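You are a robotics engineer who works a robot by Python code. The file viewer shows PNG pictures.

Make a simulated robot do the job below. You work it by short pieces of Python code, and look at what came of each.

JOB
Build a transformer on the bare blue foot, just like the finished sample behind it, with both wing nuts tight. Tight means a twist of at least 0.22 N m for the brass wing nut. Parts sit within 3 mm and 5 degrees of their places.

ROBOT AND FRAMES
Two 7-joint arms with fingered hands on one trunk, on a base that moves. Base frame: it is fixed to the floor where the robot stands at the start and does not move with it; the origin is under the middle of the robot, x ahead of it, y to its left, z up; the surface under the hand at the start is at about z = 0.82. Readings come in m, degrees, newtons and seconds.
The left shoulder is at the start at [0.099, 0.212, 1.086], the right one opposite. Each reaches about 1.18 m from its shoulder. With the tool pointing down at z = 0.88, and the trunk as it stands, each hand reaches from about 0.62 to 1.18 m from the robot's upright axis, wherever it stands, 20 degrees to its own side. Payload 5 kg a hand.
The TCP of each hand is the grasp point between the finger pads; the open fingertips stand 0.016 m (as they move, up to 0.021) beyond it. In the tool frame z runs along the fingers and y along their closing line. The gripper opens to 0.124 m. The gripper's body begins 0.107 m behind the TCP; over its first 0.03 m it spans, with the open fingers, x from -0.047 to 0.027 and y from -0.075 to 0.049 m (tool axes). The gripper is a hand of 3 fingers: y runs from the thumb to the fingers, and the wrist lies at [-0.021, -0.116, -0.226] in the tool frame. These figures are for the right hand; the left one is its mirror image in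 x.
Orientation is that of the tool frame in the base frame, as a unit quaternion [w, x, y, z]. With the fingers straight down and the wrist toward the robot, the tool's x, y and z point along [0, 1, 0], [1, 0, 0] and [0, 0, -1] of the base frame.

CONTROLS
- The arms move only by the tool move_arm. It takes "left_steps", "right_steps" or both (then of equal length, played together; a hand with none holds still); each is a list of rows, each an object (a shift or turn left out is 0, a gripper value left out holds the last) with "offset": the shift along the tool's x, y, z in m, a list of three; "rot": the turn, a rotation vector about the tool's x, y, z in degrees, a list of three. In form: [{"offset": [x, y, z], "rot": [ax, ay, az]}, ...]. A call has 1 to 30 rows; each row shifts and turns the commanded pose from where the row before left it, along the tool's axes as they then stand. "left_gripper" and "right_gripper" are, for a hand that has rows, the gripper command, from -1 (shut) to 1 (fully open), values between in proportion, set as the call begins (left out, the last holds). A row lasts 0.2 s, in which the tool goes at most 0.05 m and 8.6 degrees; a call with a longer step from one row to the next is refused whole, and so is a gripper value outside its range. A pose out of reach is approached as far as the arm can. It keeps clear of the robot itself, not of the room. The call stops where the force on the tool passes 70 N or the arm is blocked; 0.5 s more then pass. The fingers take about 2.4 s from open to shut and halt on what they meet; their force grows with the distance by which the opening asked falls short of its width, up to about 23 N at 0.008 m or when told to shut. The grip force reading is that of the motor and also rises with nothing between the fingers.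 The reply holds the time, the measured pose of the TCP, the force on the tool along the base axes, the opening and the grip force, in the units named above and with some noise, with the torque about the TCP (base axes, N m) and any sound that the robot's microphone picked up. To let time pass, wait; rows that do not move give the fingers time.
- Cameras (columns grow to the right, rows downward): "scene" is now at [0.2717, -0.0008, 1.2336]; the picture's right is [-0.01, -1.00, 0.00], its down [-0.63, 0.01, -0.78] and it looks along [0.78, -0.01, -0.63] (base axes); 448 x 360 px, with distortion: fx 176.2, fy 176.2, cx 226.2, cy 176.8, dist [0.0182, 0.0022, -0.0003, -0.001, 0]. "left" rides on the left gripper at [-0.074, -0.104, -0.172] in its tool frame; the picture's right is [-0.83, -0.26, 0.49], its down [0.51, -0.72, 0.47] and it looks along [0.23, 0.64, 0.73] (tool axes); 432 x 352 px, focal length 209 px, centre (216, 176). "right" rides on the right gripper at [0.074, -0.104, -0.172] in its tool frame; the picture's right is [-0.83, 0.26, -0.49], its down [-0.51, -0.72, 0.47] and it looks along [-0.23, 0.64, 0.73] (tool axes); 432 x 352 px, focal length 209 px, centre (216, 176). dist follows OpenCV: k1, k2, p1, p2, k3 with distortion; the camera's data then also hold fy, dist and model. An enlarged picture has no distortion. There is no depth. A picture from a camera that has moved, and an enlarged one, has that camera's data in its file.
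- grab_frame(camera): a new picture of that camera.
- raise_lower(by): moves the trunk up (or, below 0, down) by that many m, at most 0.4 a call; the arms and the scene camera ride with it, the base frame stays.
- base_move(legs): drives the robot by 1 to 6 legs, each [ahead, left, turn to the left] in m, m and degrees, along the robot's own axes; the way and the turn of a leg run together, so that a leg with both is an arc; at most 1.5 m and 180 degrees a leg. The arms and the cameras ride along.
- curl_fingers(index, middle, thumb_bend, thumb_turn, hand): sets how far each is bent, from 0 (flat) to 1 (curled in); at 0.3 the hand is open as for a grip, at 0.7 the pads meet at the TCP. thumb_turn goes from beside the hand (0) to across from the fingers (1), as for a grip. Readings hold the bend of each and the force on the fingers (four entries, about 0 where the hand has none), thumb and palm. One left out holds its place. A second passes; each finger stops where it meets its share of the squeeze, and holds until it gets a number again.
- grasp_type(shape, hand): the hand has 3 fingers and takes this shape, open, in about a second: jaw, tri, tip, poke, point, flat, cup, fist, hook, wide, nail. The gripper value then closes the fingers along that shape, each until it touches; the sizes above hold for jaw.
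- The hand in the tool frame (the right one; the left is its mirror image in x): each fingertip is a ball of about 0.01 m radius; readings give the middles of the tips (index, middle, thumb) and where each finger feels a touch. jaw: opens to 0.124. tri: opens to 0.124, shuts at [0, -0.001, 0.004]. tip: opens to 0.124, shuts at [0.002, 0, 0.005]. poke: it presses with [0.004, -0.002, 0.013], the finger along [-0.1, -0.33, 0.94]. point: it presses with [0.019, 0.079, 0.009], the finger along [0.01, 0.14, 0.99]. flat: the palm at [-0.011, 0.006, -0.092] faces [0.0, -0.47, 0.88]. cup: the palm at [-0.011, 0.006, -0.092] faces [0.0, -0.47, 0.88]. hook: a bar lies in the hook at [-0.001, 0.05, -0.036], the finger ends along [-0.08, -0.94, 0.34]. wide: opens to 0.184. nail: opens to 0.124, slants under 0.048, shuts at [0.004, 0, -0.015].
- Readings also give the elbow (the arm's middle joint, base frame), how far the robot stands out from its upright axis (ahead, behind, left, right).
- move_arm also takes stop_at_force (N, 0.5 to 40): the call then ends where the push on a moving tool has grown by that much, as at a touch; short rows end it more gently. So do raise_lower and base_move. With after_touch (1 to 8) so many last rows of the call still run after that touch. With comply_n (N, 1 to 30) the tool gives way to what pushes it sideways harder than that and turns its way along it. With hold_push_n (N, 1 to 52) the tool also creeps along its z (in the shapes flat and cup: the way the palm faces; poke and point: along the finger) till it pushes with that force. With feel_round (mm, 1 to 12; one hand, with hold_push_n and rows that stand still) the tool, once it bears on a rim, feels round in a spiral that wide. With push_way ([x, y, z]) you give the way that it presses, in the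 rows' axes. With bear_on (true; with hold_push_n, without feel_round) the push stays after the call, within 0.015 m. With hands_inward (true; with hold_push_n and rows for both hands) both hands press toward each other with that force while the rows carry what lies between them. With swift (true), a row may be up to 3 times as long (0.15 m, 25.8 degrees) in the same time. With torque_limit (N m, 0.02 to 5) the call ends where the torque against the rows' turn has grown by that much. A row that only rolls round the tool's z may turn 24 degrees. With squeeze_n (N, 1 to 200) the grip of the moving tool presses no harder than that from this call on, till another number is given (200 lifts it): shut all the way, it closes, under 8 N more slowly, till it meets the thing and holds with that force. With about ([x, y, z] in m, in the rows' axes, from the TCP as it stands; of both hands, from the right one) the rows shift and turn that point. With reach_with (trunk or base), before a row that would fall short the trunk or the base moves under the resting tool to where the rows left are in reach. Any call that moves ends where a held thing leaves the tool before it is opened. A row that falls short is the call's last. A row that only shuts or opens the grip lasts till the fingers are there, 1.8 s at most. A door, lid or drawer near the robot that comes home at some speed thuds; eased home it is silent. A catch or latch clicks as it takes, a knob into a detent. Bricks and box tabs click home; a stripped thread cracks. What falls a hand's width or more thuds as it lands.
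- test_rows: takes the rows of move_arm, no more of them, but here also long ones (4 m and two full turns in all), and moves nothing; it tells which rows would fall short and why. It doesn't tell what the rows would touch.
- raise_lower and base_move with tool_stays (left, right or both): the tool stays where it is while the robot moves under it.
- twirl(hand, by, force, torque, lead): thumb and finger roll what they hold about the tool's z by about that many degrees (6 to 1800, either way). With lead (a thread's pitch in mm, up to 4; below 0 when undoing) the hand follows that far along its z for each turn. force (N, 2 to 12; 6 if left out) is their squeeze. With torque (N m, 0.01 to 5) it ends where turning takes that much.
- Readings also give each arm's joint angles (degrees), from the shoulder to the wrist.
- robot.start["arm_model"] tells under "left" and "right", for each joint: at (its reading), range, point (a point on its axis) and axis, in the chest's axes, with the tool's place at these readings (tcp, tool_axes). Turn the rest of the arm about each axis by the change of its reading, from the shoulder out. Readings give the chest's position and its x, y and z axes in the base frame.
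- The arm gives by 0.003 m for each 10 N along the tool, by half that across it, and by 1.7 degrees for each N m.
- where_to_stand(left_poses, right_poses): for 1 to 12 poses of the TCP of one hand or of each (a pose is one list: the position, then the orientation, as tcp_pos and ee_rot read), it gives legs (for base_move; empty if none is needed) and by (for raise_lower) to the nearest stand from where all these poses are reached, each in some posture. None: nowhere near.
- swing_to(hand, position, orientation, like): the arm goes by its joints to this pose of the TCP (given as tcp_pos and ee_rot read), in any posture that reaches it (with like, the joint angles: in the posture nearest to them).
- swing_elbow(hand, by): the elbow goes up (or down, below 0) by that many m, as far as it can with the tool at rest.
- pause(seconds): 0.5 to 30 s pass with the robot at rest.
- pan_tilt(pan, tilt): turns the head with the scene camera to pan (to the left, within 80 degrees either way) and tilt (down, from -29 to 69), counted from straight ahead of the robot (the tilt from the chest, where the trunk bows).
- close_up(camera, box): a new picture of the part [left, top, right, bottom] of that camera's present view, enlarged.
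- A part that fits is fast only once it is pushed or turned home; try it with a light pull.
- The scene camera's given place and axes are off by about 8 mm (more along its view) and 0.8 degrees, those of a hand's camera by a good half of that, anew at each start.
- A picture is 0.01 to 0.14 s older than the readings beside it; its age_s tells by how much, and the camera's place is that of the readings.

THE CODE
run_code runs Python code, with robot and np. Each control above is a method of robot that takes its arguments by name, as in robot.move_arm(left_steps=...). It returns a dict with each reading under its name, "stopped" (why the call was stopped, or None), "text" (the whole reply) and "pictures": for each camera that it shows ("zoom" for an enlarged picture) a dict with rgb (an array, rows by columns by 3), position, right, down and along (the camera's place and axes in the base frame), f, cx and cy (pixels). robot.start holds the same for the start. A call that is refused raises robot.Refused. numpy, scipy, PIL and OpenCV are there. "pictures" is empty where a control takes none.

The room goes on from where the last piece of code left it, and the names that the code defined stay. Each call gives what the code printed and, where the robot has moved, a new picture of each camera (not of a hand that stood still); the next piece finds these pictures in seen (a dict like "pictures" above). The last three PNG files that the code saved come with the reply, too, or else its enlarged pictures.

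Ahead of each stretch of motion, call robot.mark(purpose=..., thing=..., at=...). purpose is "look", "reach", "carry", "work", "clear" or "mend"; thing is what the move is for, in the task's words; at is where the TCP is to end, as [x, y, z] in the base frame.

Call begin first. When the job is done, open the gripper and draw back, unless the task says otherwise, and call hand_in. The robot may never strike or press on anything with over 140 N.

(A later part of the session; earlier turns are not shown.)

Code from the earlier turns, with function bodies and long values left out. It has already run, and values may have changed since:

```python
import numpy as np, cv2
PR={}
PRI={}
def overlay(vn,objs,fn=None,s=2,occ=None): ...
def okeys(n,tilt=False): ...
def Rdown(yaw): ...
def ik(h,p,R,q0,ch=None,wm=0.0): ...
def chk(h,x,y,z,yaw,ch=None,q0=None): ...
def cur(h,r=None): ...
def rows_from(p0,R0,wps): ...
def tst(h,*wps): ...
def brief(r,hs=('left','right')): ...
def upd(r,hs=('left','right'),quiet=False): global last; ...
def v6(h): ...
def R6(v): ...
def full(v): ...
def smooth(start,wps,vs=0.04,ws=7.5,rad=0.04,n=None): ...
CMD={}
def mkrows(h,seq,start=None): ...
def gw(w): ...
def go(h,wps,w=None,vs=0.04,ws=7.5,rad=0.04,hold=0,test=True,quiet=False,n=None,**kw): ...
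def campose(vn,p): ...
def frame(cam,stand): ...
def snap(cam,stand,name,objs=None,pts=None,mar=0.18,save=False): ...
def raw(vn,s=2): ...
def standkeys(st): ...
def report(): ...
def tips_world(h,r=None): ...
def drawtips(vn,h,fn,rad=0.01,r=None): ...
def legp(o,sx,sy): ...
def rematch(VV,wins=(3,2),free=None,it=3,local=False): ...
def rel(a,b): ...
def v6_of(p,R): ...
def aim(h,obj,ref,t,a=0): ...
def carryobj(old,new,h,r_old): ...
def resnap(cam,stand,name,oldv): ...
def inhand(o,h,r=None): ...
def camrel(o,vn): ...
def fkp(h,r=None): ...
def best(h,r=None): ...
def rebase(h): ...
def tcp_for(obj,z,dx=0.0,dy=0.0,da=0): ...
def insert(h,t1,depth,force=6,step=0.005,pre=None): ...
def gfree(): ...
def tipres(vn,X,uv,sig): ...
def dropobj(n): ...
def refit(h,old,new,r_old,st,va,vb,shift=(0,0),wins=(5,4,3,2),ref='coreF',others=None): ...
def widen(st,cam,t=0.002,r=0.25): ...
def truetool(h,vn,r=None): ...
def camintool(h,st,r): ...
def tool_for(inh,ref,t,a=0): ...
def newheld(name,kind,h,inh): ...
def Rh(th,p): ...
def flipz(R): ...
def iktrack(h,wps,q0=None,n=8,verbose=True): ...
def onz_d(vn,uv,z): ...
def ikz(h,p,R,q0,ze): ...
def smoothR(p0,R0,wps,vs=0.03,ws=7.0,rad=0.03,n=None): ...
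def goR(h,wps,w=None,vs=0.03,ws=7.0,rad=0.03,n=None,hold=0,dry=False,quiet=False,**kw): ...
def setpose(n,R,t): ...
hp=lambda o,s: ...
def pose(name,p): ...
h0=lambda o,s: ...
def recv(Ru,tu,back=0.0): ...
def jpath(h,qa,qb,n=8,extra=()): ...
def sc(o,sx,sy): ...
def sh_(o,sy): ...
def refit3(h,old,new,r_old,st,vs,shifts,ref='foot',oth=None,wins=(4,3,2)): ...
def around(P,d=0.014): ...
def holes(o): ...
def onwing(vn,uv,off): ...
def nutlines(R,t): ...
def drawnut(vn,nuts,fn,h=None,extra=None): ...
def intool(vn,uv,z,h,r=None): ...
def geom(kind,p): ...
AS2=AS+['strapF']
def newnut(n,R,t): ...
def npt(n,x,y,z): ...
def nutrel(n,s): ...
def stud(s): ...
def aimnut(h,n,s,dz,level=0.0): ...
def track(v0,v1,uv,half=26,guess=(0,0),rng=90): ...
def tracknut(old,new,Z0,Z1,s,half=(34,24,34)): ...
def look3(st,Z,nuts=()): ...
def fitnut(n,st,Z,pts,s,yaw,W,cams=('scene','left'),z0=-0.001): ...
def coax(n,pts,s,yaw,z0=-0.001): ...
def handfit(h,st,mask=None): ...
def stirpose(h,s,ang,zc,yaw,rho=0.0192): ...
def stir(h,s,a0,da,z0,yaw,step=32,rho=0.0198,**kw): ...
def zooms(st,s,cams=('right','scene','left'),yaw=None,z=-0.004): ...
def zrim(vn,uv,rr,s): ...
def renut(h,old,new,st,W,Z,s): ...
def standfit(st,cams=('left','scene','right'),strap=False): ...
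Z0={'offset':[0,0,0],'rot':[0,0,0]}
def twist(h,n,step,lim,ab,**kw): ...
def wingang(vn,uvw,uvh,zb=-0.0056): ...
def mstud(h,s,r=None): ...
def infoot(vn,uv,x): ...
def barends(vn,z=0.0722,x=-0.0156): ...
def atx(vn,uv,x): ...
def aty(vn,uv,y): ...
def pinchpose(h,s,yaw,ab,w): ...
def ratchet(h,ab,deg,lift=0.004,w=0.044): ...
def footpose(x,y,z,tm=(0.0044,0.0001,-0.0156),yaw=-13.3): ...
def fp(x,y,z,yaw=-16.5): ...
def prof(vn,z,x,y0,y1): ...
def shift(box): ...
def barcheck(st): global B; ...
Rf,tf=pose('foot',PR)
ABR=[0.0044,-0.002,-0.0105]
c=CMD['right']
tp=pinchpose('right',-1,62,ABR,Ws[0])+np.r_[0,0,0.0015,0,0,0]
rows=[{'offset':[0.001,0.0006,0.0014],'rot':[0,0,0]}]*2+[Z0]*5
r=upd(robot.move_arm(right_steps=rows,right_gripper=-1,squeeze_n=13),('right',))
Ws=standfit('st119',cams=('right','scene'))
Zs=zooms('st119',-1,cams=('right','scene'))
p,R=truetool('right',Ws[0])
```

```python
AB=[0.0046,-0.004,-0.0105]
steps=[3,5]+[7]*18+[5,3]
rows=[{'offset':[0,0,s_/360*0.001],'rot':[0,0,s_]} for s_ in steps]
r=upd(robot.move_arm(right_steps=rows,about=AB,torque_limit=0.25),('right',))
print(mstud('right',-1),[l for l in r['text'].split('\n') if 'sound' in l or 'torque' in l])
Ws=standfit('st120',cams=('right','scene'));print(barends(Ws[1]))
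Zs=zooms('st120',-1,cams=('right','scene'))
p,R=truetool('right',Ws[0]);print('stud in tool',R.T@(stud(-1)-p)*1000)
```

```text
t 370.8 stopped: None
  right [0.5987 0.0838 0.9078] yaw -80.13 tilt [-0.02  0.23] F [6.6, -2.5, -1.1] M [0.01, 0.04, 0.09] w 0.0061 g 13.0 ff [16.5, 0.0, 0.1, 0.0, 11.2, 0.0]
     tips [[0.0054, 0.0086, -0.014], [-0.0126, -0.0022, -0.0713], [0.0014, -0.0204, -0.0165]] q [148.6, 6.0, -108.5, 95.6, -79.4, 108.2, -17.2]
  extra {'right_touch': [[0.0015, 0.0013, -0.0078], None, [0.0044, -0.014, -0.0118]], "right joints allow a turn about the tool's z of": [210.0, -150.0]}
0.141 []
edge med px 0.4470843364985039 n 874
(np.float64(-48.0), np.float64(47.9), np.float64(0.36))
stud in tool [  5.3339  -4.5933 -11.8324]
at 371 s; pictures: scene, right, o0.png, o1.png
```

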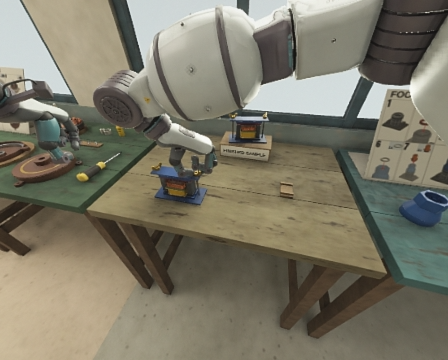

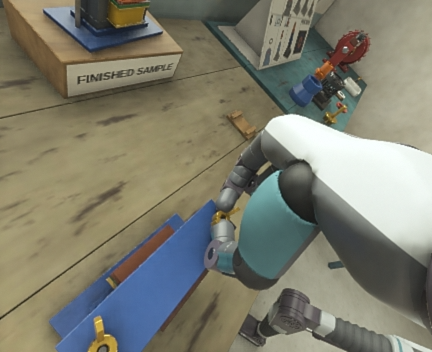

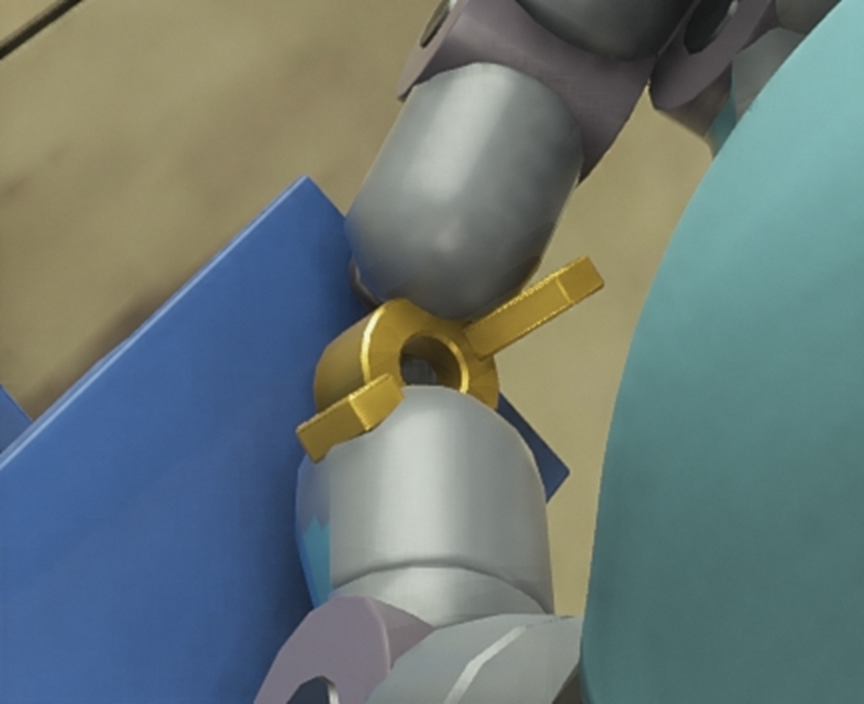

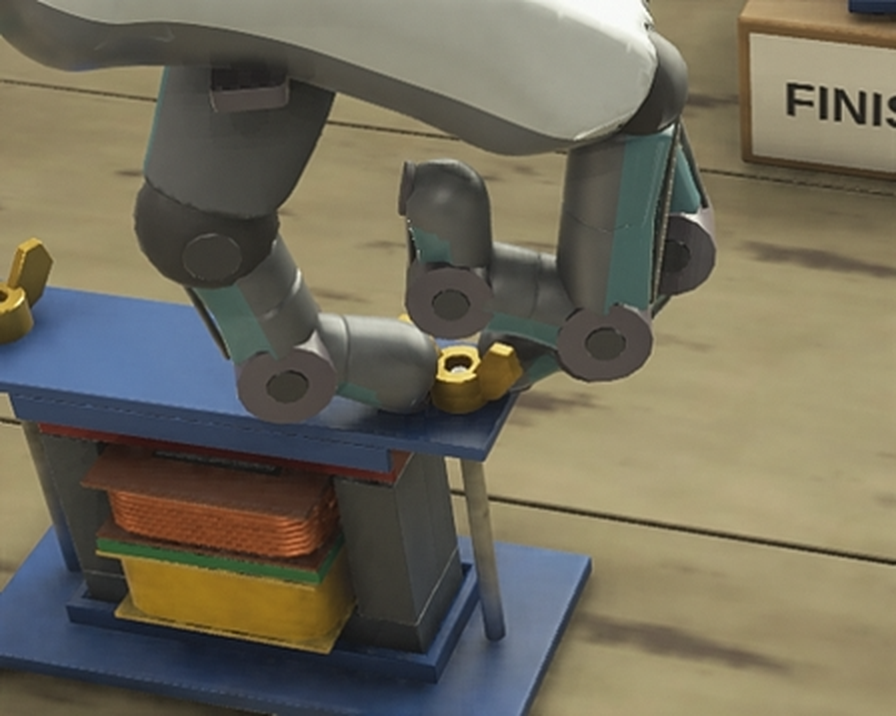

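```python
AB=[0.005,-0.004,-0.011]
steps=[3]+[4.5]*14+[3,2]
rows=[{'offset':[0.0004 if i<2 else 0,0.0003 if i<2 else 0,s_/360*0.001-(0.0002 if i<3 else 0)],'rot':[0,0,s_]} for i,s_ in enumerate(steps)]+[Z0]*3
r=upd(robot.move_arm(right_steps=rows,about=AB,torque_limit=0.2),('right',))
print(mstud('right',-1),[l for l in r['text'].split('\n') if 'sound' in l or 'torque' in l])
Ws=standfit('st121',cams=('right','scene'));print(barends(Ws[1]))
Zs=zooms('st121',-1,cams=('right','scene'))
p,R=truetool('right',Ws[0]);print('stud in tool',R.T@(stud(-1)-p)*1000)
```

```text
t 376.9 stopped: None
  right [0.5966 0.0871 0.9095] yaw -150.51 tilt [ 0. -0.] F [-1.2, -11.1, 0.1] M [-0.09, 0.02, 0.26] w 0.0029 g 13.3 ff [26.4, 0.0, 0.1, 0.1, 18.3, 0.0]
     tips [[0.006, 0.0091, -0.0124], [-0.0126, -0.0022, -0.0713], [-0.0023, -0.0207, -0.0159]] q [147.0, 4.2, -113.6, 77.3, -42.9, 105.0, 35.8]
  extra {'left_mean force': [0.07, 0.05, 0.13], 'right_mean force': [-1.53, -11.11, -0.18], 'right_touch': [[0.0008, 0.002, -0.0063], None, [0.004, -0.0161, -0.0134]], "right joints allow a turn about the tool's z of": [130.0, -220.0]}
0.34 []
edge med px 0.5283164625773439 n 975
(np.float64(-48.0), np.float64(47.5), np.float64(0.35))
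stud in tool [ -0.0542  -7.1843 -10.5556]
at 377 s; pictures: scene, right, o0.png, o1.png
```

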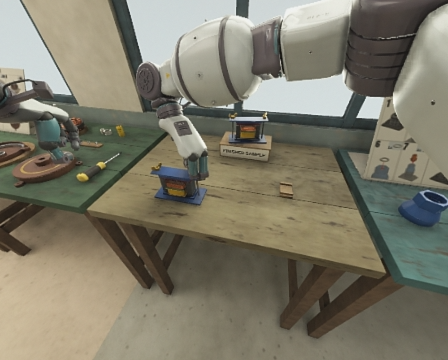

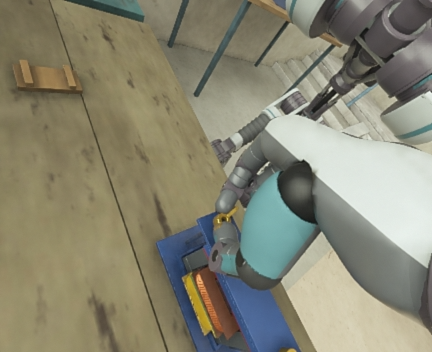

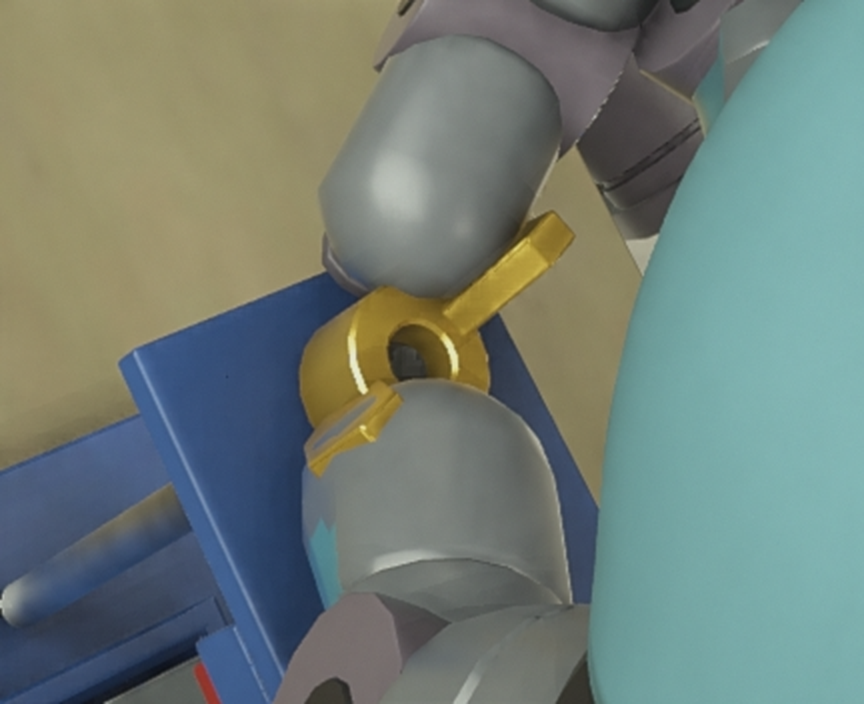

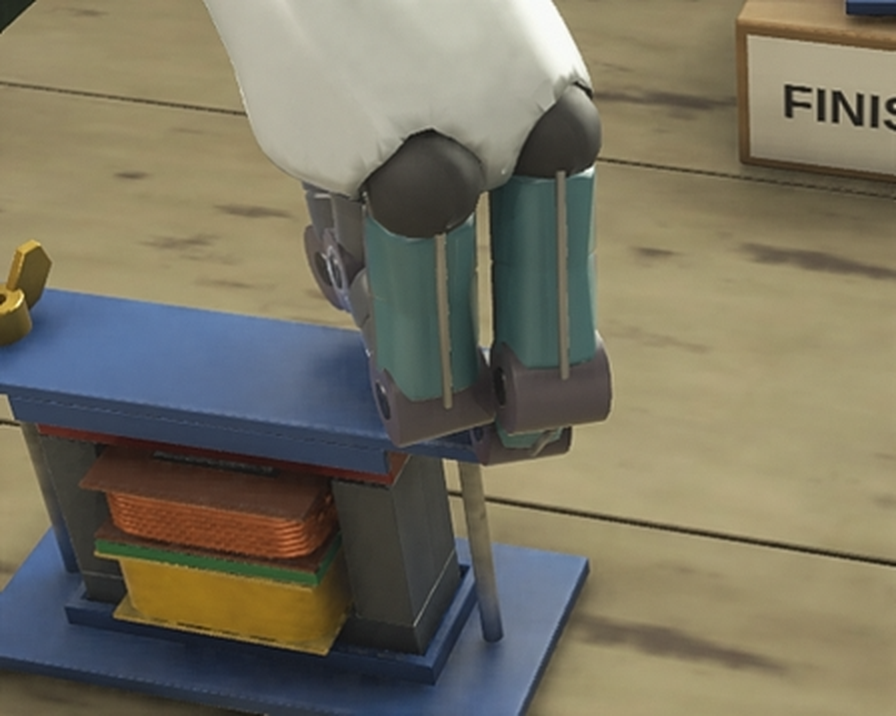

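```python
ms=[]
for i in range(3):
    r=upd(robot.pause(seconds=0.5),('right',),quiet=True);ms.append((r['right_moment'][2],mstud('right',-1),r['right_contact_force']))
print(ms)
print(wingang(Zs[0],(550,225),(420,352)))
print(intool(Zs[0],(420,352),-0.0125,'right'))
```

```text
[(0.23, 0.313, [-0.9, -11.3, -0.2]), (0.23, 0.305, [-1.7, -10.4, -0.2]), (0.22, 0.295, [-1.9, -10.5, 0.3])]
(-171.0, 14.2)
[ 0.     -0.0059 -0.0125]
at 378 s; pictures: scene
```

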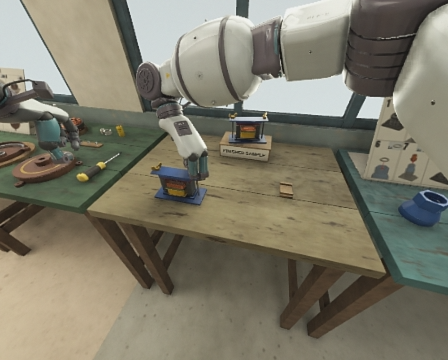

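```python
c=rebase('right');c[4:]=0;CMD['right']=c.copy();print(c)
ABL=[-0.0044,-0.0023,-0.0105]
tpl=np.r_[stud(1)-Rdown(18)@np.array(ABL),18,0,0]
robot.mark(purpose='reach',thing='left brass wing nut (the right hand lets go of the right one)',at=[float(v) for v in tpl[:3]])
c1=c+np.r_[0,0,0,3,0,0];c2=c+np.r_[0,0,0,6,0,0];up1=c2+np.r_[0,0,0.012,0,0,0]
sR=[c1,c2,c2,c2,c2+np.r_[0,0,0.003,0,0,0],up1]+smooth(up1,[c2+np.r_[0,0,0.038,0,0,0],(0.585,-0.02,0.965,-120),(0.57,-0.14,0.98,-85)],0.03,7.5,0.02)
sL=smooth(CMD['left'],[(0.628,0.26,0.958,18),tpl+np.r_[0,0,0.030,0,0,0]],0.028,7.5,0.03)
n0=len(sR)-len(sL)+4
sL=[CMD['left']]*n0+sL+[sL[-1]];sR+=[sR[-1]]*(len(sL)-len(sR))
rR=mkrows('right',sR);rL=mkrows('left',sL);print(len(rR),n0,robot.test_rows(left_steps=rL,right_steps=rR)['text'])
for i in range(0,len(sR),2):
    wr=sR[i][:3]+Rdown(sR[i][3])@np.array([-0.021,-0.116,-0.226]);cl=sL[i][:3]+Rdown(sL[i][3])@np.array([-0.074,-0.104,-0.172]);cr=sR[i][:3]+Rdown(sR[i][3])@np.array([0.074,-0.104,-0.172])
    print(i,sR[i][:4].round(3),sL[i][:3].round(3),np.linalg.norm(wr-cl).round(3),np.linalg.norm(cr-cl).round(3))
```

```text
[   0.5966    0.0872    0.9085 -150.5129    0.        0.    ]
22 11 every row is in reach
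left fingertips at the last pose, as now bent (base frame): [[0.655, 0.224, 0.951], [0.62, 0.23, 0.993], [0.601, 0.207, 0.952]]
right fingertips at the last pose, as now bent (base frame): [[0.574, -0.145, 0.993], [0.554, -0.134, 1.051], [0.564, -0.116, 0.996]]
0 [   0.597    0.087    0.909 -147.513] [0.62 0.42 0.97] 0.205 0.304
2 [   0.597    0.087    0.909 -144.513] [0.62 0.42 0.97] 0.199 0.299
4 [   0.597    0.087    0.912 -144.513] [0.62 0.42 0.97] 0.199 0.298
6 [   0.597    0.087    0.93  -144.513] [0.62 0.42 0.97] 0.199 0.295
8 [   0.592    0.049    0.953 -135.836] [0.62 0.42 0.97] 0.212 0.305
10 [   0.586   -0.009    0.963 -122.362] [0.62 0.42 0.97] 0.239 0.322
12 [   0.58    -0.063    0.97  -107.45 ] [0.621 0.394 0.968] 0.249 0.309
14 [  0.573  -0.114   0.977 -92.483] [0.624 0.342 0.964] 0.247 0.274
16 [  0.57  -0.14   0.98 -85.  ] [0.626 0.29  0.96 ] 0.227 0.234
18 [  0.57  -0.14   0.98 -85.  ] [0.629 0.24  0.949] 0.185 0.189
20 [  0.57  -0.14   0.98 -85.  ] [0.63  0.216 0.938] 0.17 0.17
at 378 s; pictures: scene
```

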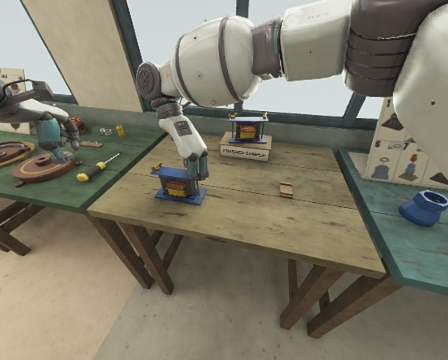

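```python
sR=[c1,c2,c2,c2,c2+np.r_[0,0,0.003,0,0,0],up1]+smooth(up1,[c2+np.r_[0,0,0.038,0,0,0],(0.585,-0.03,0.965,-120),(0.57,-0.18,0.98,-80)],0.03,7.5,0.02)
sL=smooth(CMD['left'],[(0.628,0.26,0.958,18),tpl+np.r_[0,0,0.030,0,0,0]],0.028,7.5,0.03)
n0=len(sR)-len(sL)+3
sL=[CMD['left']]*n0+sL+[sL[-1]];sR+=[sR[-1]]*(len(sL)-len(sR))
rR=mkrows('right',sR);rL=mkrows('left',sL);t=robot.test_rows(left_steps=rL,right_steps=rR)['text'];assert 'every row is in reach' in t,t
r=upd(robot.move_arm(left_steps=rL,right_steps=rR,right_gripper=gw(0.04),left_gripper=gw(0.032),squeeze_n=200))
CMD['left']=sL[-1].copy();CMD['right']=sR[-1].copy()
Ws=standfit('st122',cams=('left','scene'));print(barends(Ws[1]))
Zs=zooms('st122',1,cams=('left','scene'))
overlay(Ws[1],AS2,'o2')
p,R=truetool('left',Ws[0]);print('err',(p-CMD['left'][:3])*1000,'stud in tool',R.T@(stud(1)-p)*1000)
```

```text
t 383.9 stopped: None
  left [0.6263 0.2178 0.936 ] yaw 17.98 tilt [-0.03  0.16] F [-0.2, -0.5, -0.2] M [0.0, -0.01, 0.01] w 0.0314 g 0.1 ff [0.0, 0.1, 0.1, 0.0, 0.0, 0.0]
     tips [[-0.0043, 0.026, -0.0145], [0.0135, -0.0042, -0.0569], [-0.0032, -0.0263, -0.0168]] q [146.6, 56.5, -102.7, 124.3, 64.5, -84.6, 86.8]
  right [ 0.5672 -0.1756  0.9781] yaw -80.24 tilt [0.22 0.13] F [-0.6, 0.4, -0.2] M [0.04, 0.0, 0.01] w 0.0407 g 0.1 ff [0.0, 0.0, 0.0, 0.0, 0.0, 0.1]
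     tips [[0.0038, 0.0293, -0.0146], [-0.0133, -0.0048, -0.0567], [0.0033, -0.0313, -0.0155]] q [159.3, 37.0, -112.3, 118.0, -84.2, 110.4, -27.4]
  extra {"left joints allow a turn about the tool's z of": [240.0, -110.0], "right joints allow a turn about the tool's z of": [220.0, -130.0]}
edge med px 0.6099790170553022 n 1089
(np.float64(-48.1), np.float64(47.6), np.float64(0.36))
err [-3.9266  1.532  -2.0625] stud in tool [-7.1082  0.9841 17.4209]
at 384 s; pictures: scene, right, left, o0.png, o1.png, o2.png
```

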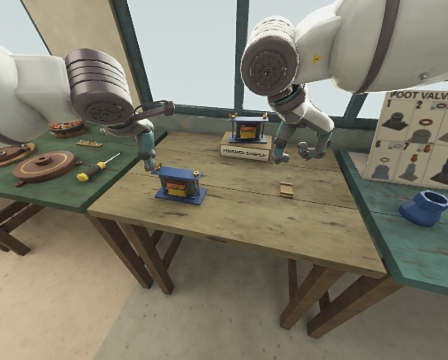

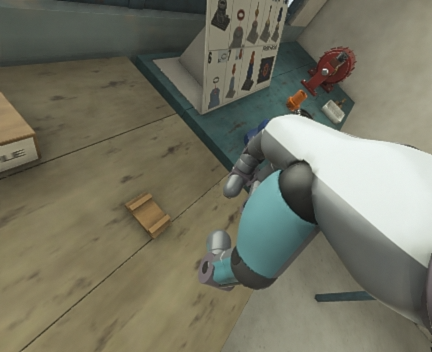

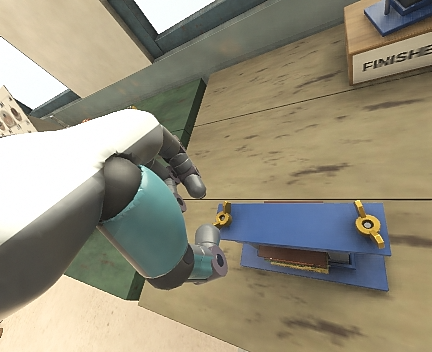

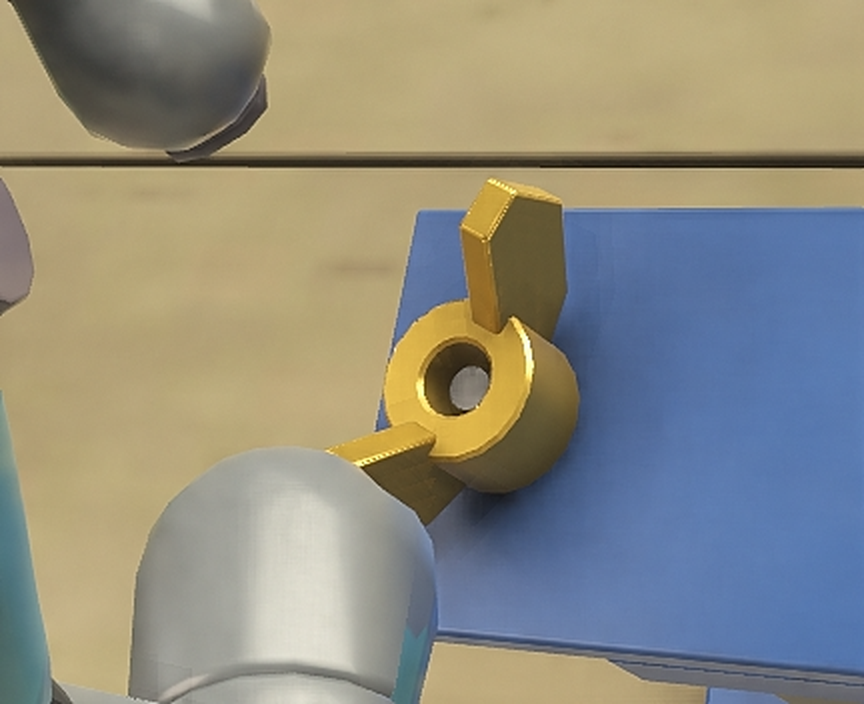

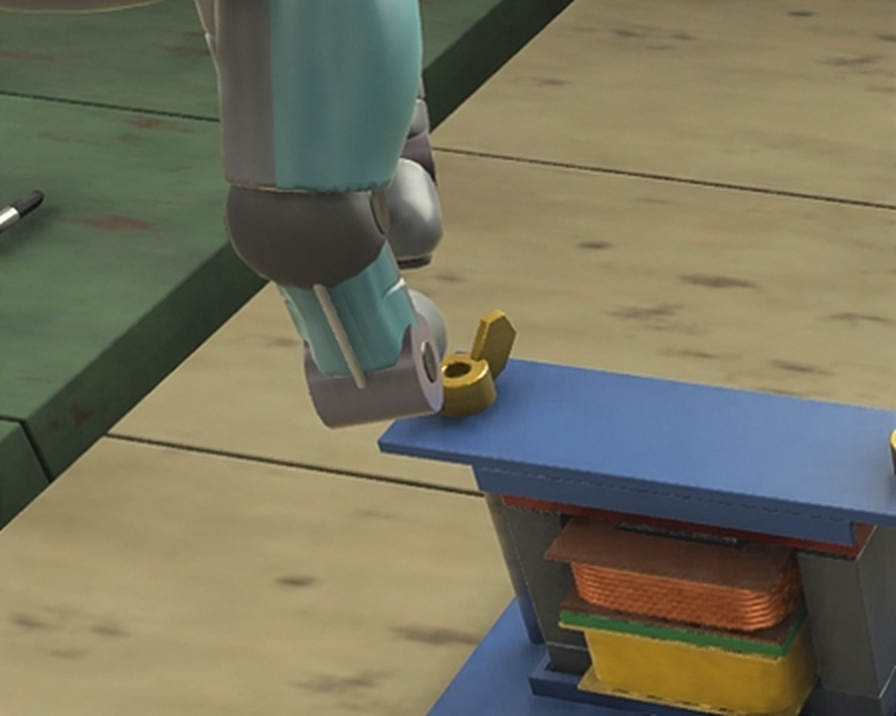

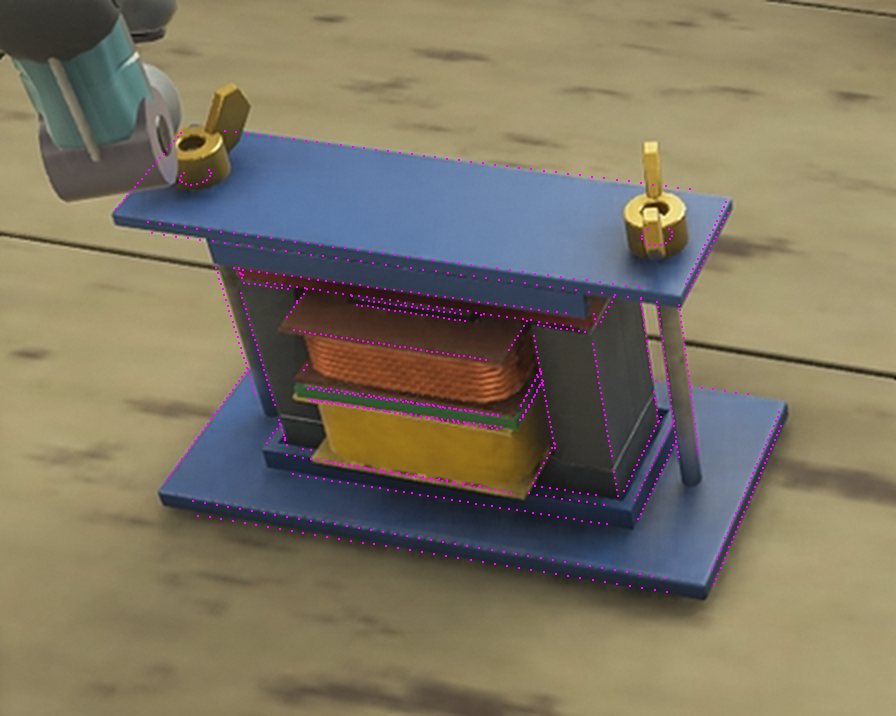

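```python
def fullfit(st,Ws,extra=()):
    global Rf,tf
    import io,contextlib
    fr=standkeys(st)+['foot.x','foot.y','foot.a']+okeys('strapF',True)+list(extra)
    for k in ['foot.x','foot.y','foot.a']: PRI[k]=(PR[k],0.003 if k!='foot.a' else 2)
    for k in okeys('strapF',True): PRI[k]=(PR[k],0.002 if k[-2:] in('.x','.y','.z') else 1.5)
    with contextlib.redirect_stdout(io.StringIO()): rematch({v:AS2 for v in Ws},(4,3,2),free=fr,local=True)
    rematch({v:AS2 for v in Ws},(2,),free=fr,local=True)
    Rf,tf=pose('foot',PR);print('foot',tf,round(PR['foot.a'],2));rel('strapF','foot');holes('strapF')
fullfit('st122',Ws)
print(barends(Ws[1]));overlay(Ws[1],AS2,'o1');overlay(Ws[0],AS2,'o0')
p,R=truetool('left',Ws[0]);print('err',(p-CMD['left'][:3])*1000,'stud in tool',R.T@(stud(1)-p)*1000)
print(wingang(Zs[0],(515,190),(457,377)))
```

```text
edge med px 0.3064711438828756 n 1086
foot [0.6154 0.1503 0.8214] -12.72
strapF in foot [ 0.46  0.91 77.52] rot [0.16 0.64 0.42]
hole 1 [  0.1    0.89 -11.  ]
hole -1 [  1.     0.89 -11.34]
(np.float64(-48.4), np.float64(47.7), np.float64(0.36))
err [-4.2692  1.1205 -1.8203] stud in tool [-7.0298  1.2334 17.6476]
(-41.3, 16.0)
at 384 s; pictures: o1.png, o0.png
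```

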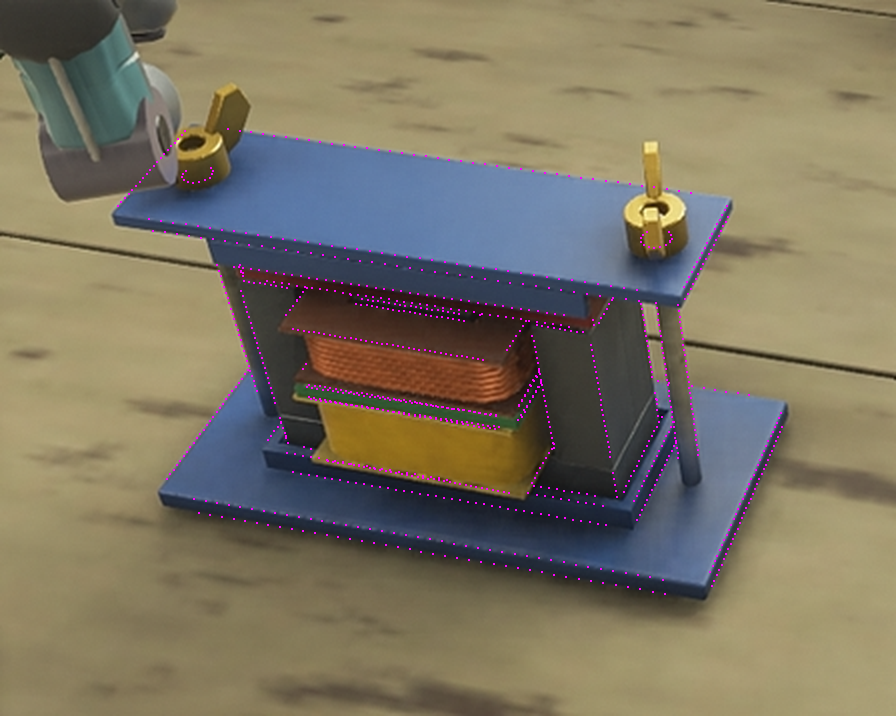

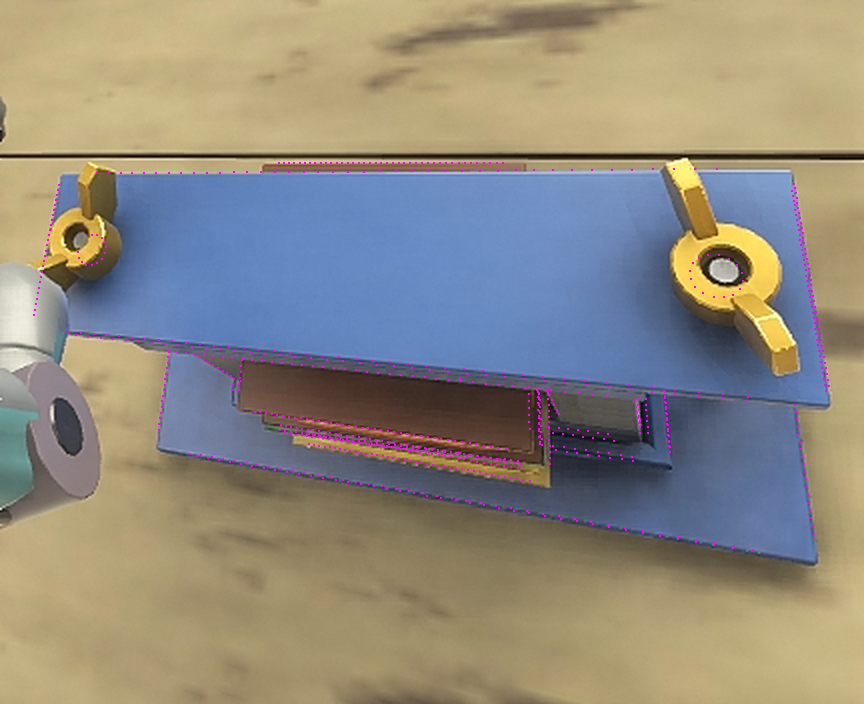

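```python
tp=pinchpose('left',1,16,ABL,Ws[0])+np.r_[-0.001,0.0003,0.001,0,0,0];print(tp)
r=go('left',[tp+np.r_[0,0,0.020,0,0,0],tp],vs=0.005,rad=0.005,stop_at_force=5)
Ws=standfit('st123',cams=('left','scene'))
Zs=zooms('st123',1,cams=('left','scene'))
p,R=truetool('left',Ws[0]);print('err',(p-CMD['left'][:3])*1000,'stud in tool',R.T@(stud(1)-p)*1000)
```

```text
[ 0.6334  0.2149  0.9106 16.      0.      0.    ]
t 385.9 stopped: None
  left [0.6308 0.217  0.9074] yaw 16.26 tilt [-0.18  0.14] F [0.5, -0.7, 0.2] M [0.03, 0.01, 0.0] w 0.0314 g 0.1 ff [0.0, 0.1, 0.1, 0.1, 0.0, 0.0]
     tips [[-0.0043, 0.026, -0.0145], [0.0135, -0.0042, -0.0569], [-0.0032, -0.0263, -0.0168]] q [144.6, 56.5, -104.2, 124.4, 61.8, -81.9, 86.6]
  extra {"left joints allow a turn about the tool's z of": [240.0, -110.0]}
  cmd-meas mm [ 2.6 -2.1  3.2] [-0.26 -0.14 -0.18]
edge med px 0.31905400974693465 n 1065
err [-3.4915  2.987  -3.181 ] stud in tool [ -6.4752  -2.807  -10.8706]
at 386 s; pictures: scene, left, o0.png, o1.png
```

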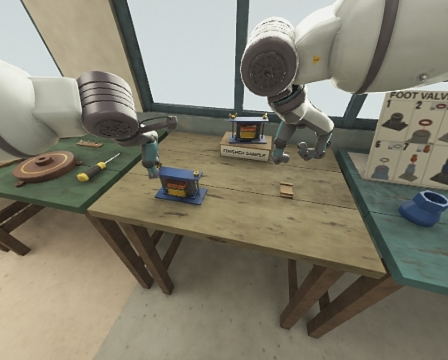

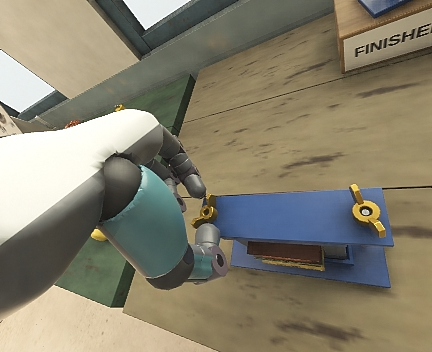

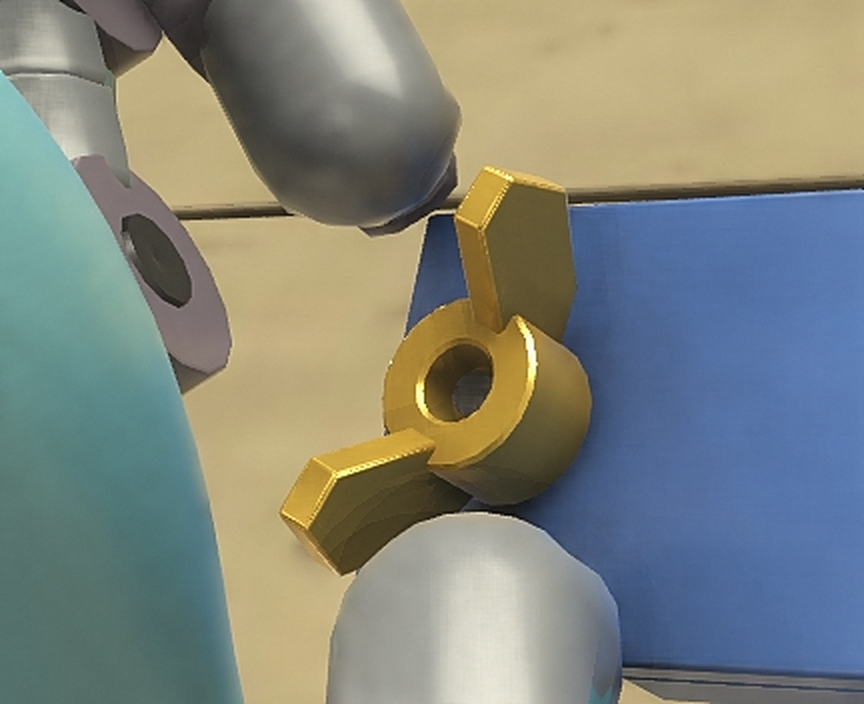

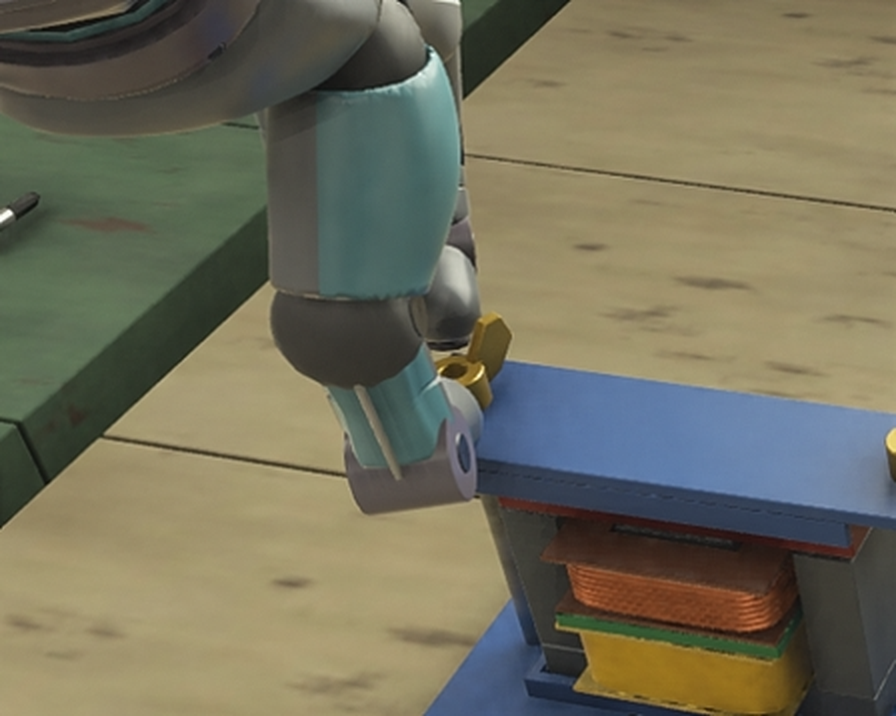

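```python
robot.mark(purpose='work',thing='left brass wing nut (tighten)',at=[0.631,0.215,0.908])
rows=[{'offset':[-0.001,-0.0002,-0.0004],'rot':[0,0,0]}]*2+[Z0]*5
r=upd(robot.move_arm(left_steps=rows,left_gripper=-1,squeeze_n=13),('left',))
print(mstud('left',1))
Ws=standfit('st124',cams=('left','scene'))
Zs=zooms('st124',1,cams=('left','scene'))
p,R=truetool('left',Ws[0]);print('stud in tool',R.T@(stud(1)-p)*1000)
```

```text
t 387.8 stopped: None
  left [0.6314 0.2153 0.91  ] yaw 16.42 tilt [-0.11  0.23] F [-0.5, 0.1, 2.9] M [-0.01, -0.01, 0.02] w 0.0073 g 13.1 ff [11.4, 0.1, 0.0, 0.1, 10.4, 0.0]
     tips [[-0.0064, 0.0122, -0.0144], [0.0126, -0.0038, -0.0639], [-0.0029, -0.0175, -0.0155]] q [144.6, 56.4, -104.1, 124.3, 61.9, -82.0, 86.7]
  extra {'left_mean force': [0.37, 0.34, 0.44], 'left_touch': [[-0.0055, 0.0041, -0.0088], None, [-0.0016, -0.0103, -0.0088]], 'right_mean force': [-0.08, 0.02, -0.02], "left joints allow a turn about the tool's z of": [240.0, -110.0]}
0.022
edge med px 0.3423705344252636 n 1054
stud in tool [-3.5819 -2.7034 -8.7255]
at 388 s; pictures: scene, left, o0.png, o1.png
```

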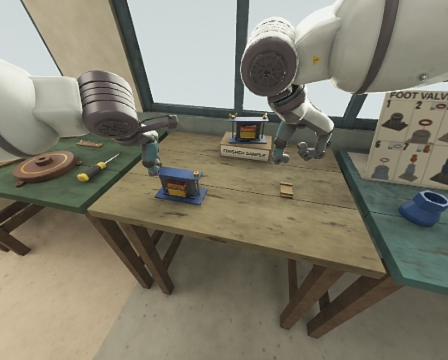

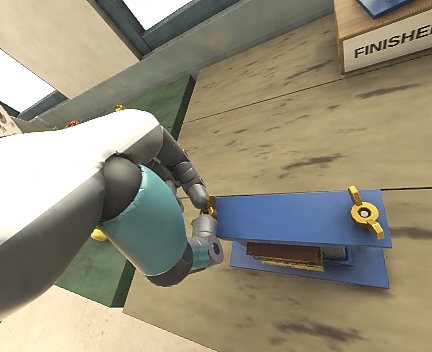

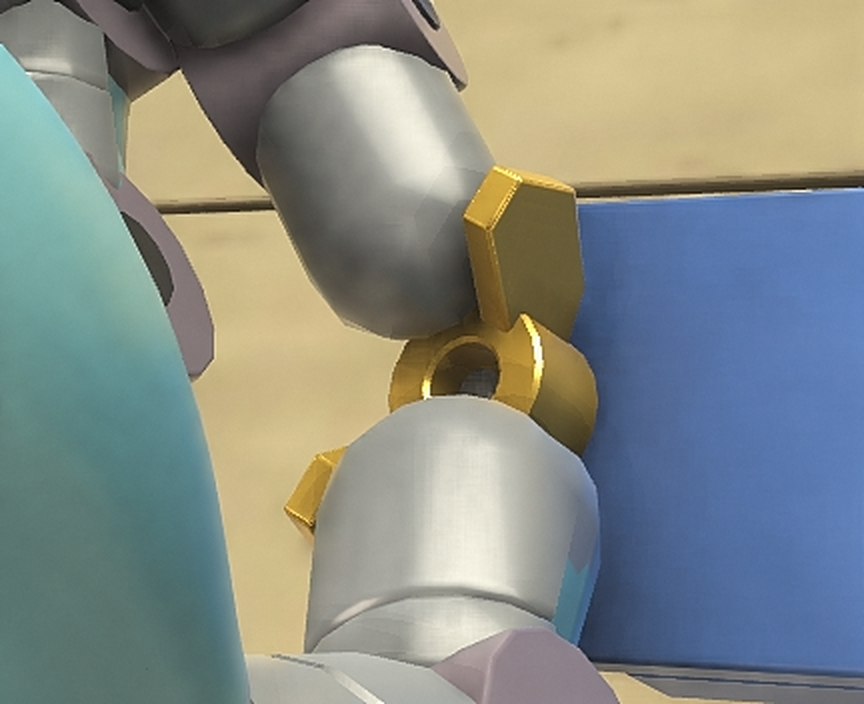

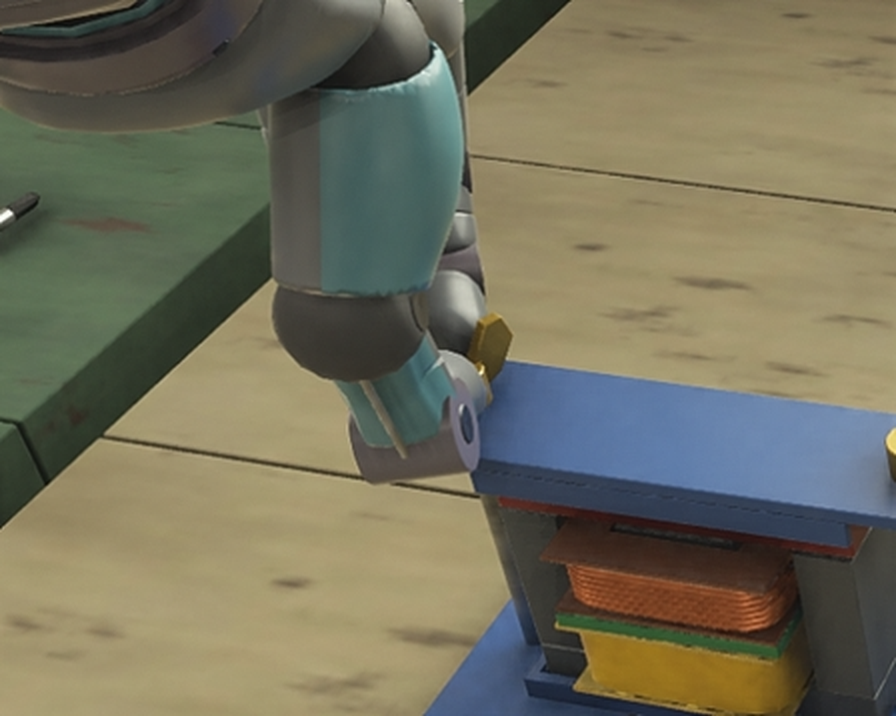

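```python
AB=[-0.0042,-0.0027,-0.0095]
steps=[3,5]+[6.5]*16+[5,3]
rows=[{'offset':[0,0,s_/360*0.001+(0.0003 if i<3 else 0)],'rot':[0,0,s_]} for i,s_ in enumerate(steps)]
r=upd(robot.move_arm(left_steps=rows,about=AB,torque_limit=0.3),('left',))
print(mstud('left',1),[l for l in r['text'].split('\n') if 'sound' in l or 'torque' in l])
Ws=standfit('st125',cams=('left','scene'));print(barends(Ws[1]))
Zs=zooms('st125',1,cams=('left','scene'))
p,R=truetool('left',Ws[0]);print('stud in tool',R.T@(stud(1)-p)*1000,'F tool',R.T@np.array(r['left_contact_force']))
```

```text
t 392.2 stopped: None
  left [0.634  0.2055 0.9101] yaw -103.55 tilt [ 0.07 -0.35] F [5.3, -2.3, 3.1] M [0.03, 0.08, 0.2] w 0.0068 g 13.0 ff [17.4, 0.1, 0.0, 0.1, 11.9, 0.0]
     tips [[-0.0064, 0.0122, -0.0144], [0.0122, -0.004, -0.071], [-0.0037, -0.0166, -0.0161]] q [133.0, 54.5, -92.5, 96.2, 127.5, -75.4, -65.8]
  extra {'left_touch': [[-0.0094, 0.0054, -0.0075], None, [0.0002, -0.0104, -0.007]], "left joints allow a turn about the tool's z of": [120.0, -230.0]}
0.217 []
edge med px 0.28183116406846104 n 985
(np.float64(-48.2), np.float64(47.8), np.float64(0.36))
stud in tool [-4.395  -2.8953 -8.89  ] F tool [ 5.6914  1.0119 -3.0943]
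at 392 s; pictures: scene, left, o0.png, o1.png
```

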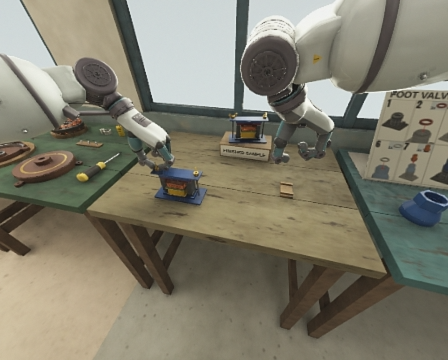

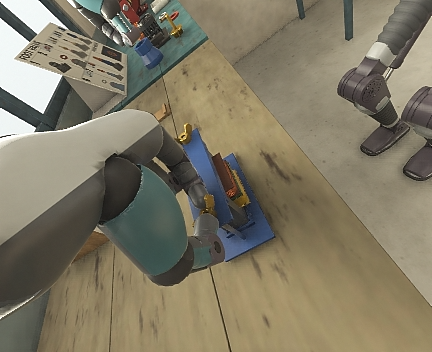

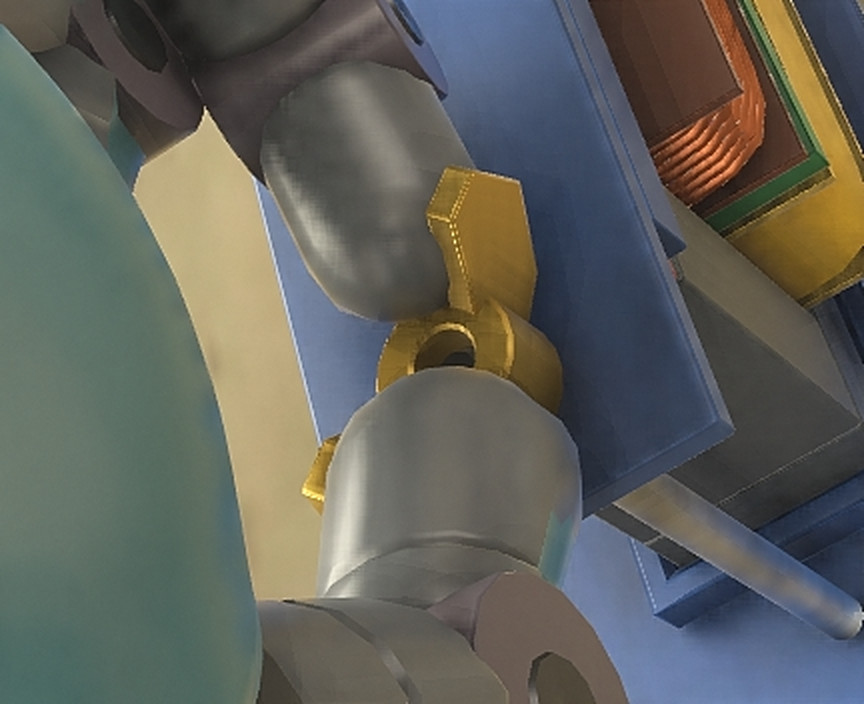

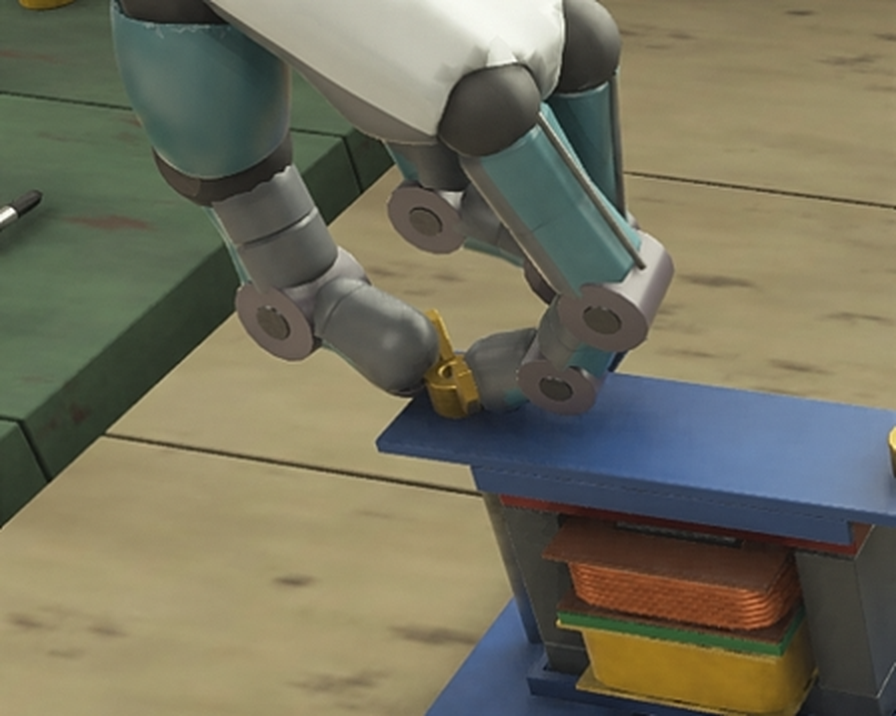

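```python
AB=[-0.0045,-0.0028,-0.0095]
steps=[2.5]+[4]*12+[3,2]
rows=[{'offset':[0.0004 if i<3 else 0,0,s_/360*0.001],'rot':[0,0,s_]} for i,s_ in enumerate(steps)]+[Z0]*2
r=upd(robot.move_arm(left_steps=rows,about=AB,torque_limit=0.17),('left',))
print(mstud('left',1),[l for l in r['text'].split('\n') if 'sound' in l or 'torque' in l])
ms=[]
for i in range(2):
    r=upd(robot.pause(seconds=0.5),('left',),quiet=True);ms.append((r['left_moment'][2],mstud('left',1),r['left_contact_force']))
print(ms)
Ws=standfit('st126',cams=('left','scene'));print(barends(Ws[1]))
Zs=zooms('st126',1,cams=('left','scene'))
p,R=truetool('left',Ws[0]);print('stud in tool',R.T@(stud(1)-p)*1000,'F tool',R.T@np.array(r['left_contact_force']))
```

```text
t 396.5 stopped: None
  left [0.6301 0.2048 0.9097] yaw -159.06 tilt [0.13 0.19] F [-0.2, 0.3, 2.4] M [0.05, -0.06, 0.3] w 0.0059 g 12.5 ff [18.2, 0.0, 0.1, 0.0, 17.2, 0.0]
     tips [[-0.0055, 0.0117, -0.0131], [0.0122, -0.004, -0.071], [-0.0049, -0.0175, -0.0158]] q [132.0, 41.9, -91.8, 85.6, 128.4, -106.8, -109.4]
  extra {'left_mean force': [-0.18, 0.61, 2.68], 'left_touch': [[-0.0078, 0.007, -0.0095], None, [0.0004, -0.0103, -0.0069]], 'right_mean force': [0.13, 0.03, -0.18], "left joints allow a turn about the tool's z of": [70.0, -270.0]}
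0.299 []
[(0.31, 0.308, [-0.4, 0.4, 2.4]), (0.33, 0.328, [-0.4, 0.4, 3.3])]
edge med px 0.28323152650110794 n 792
(np.float64(-48.2), np.float64(47.9), np.float64(0.36))
stud in tool [-5.5475 -0.8217 -8.1823] F tool [-0.5249  0.2158 -3.2997]
at 398 s; pictures: scene, left, o0.png, o1.png
```

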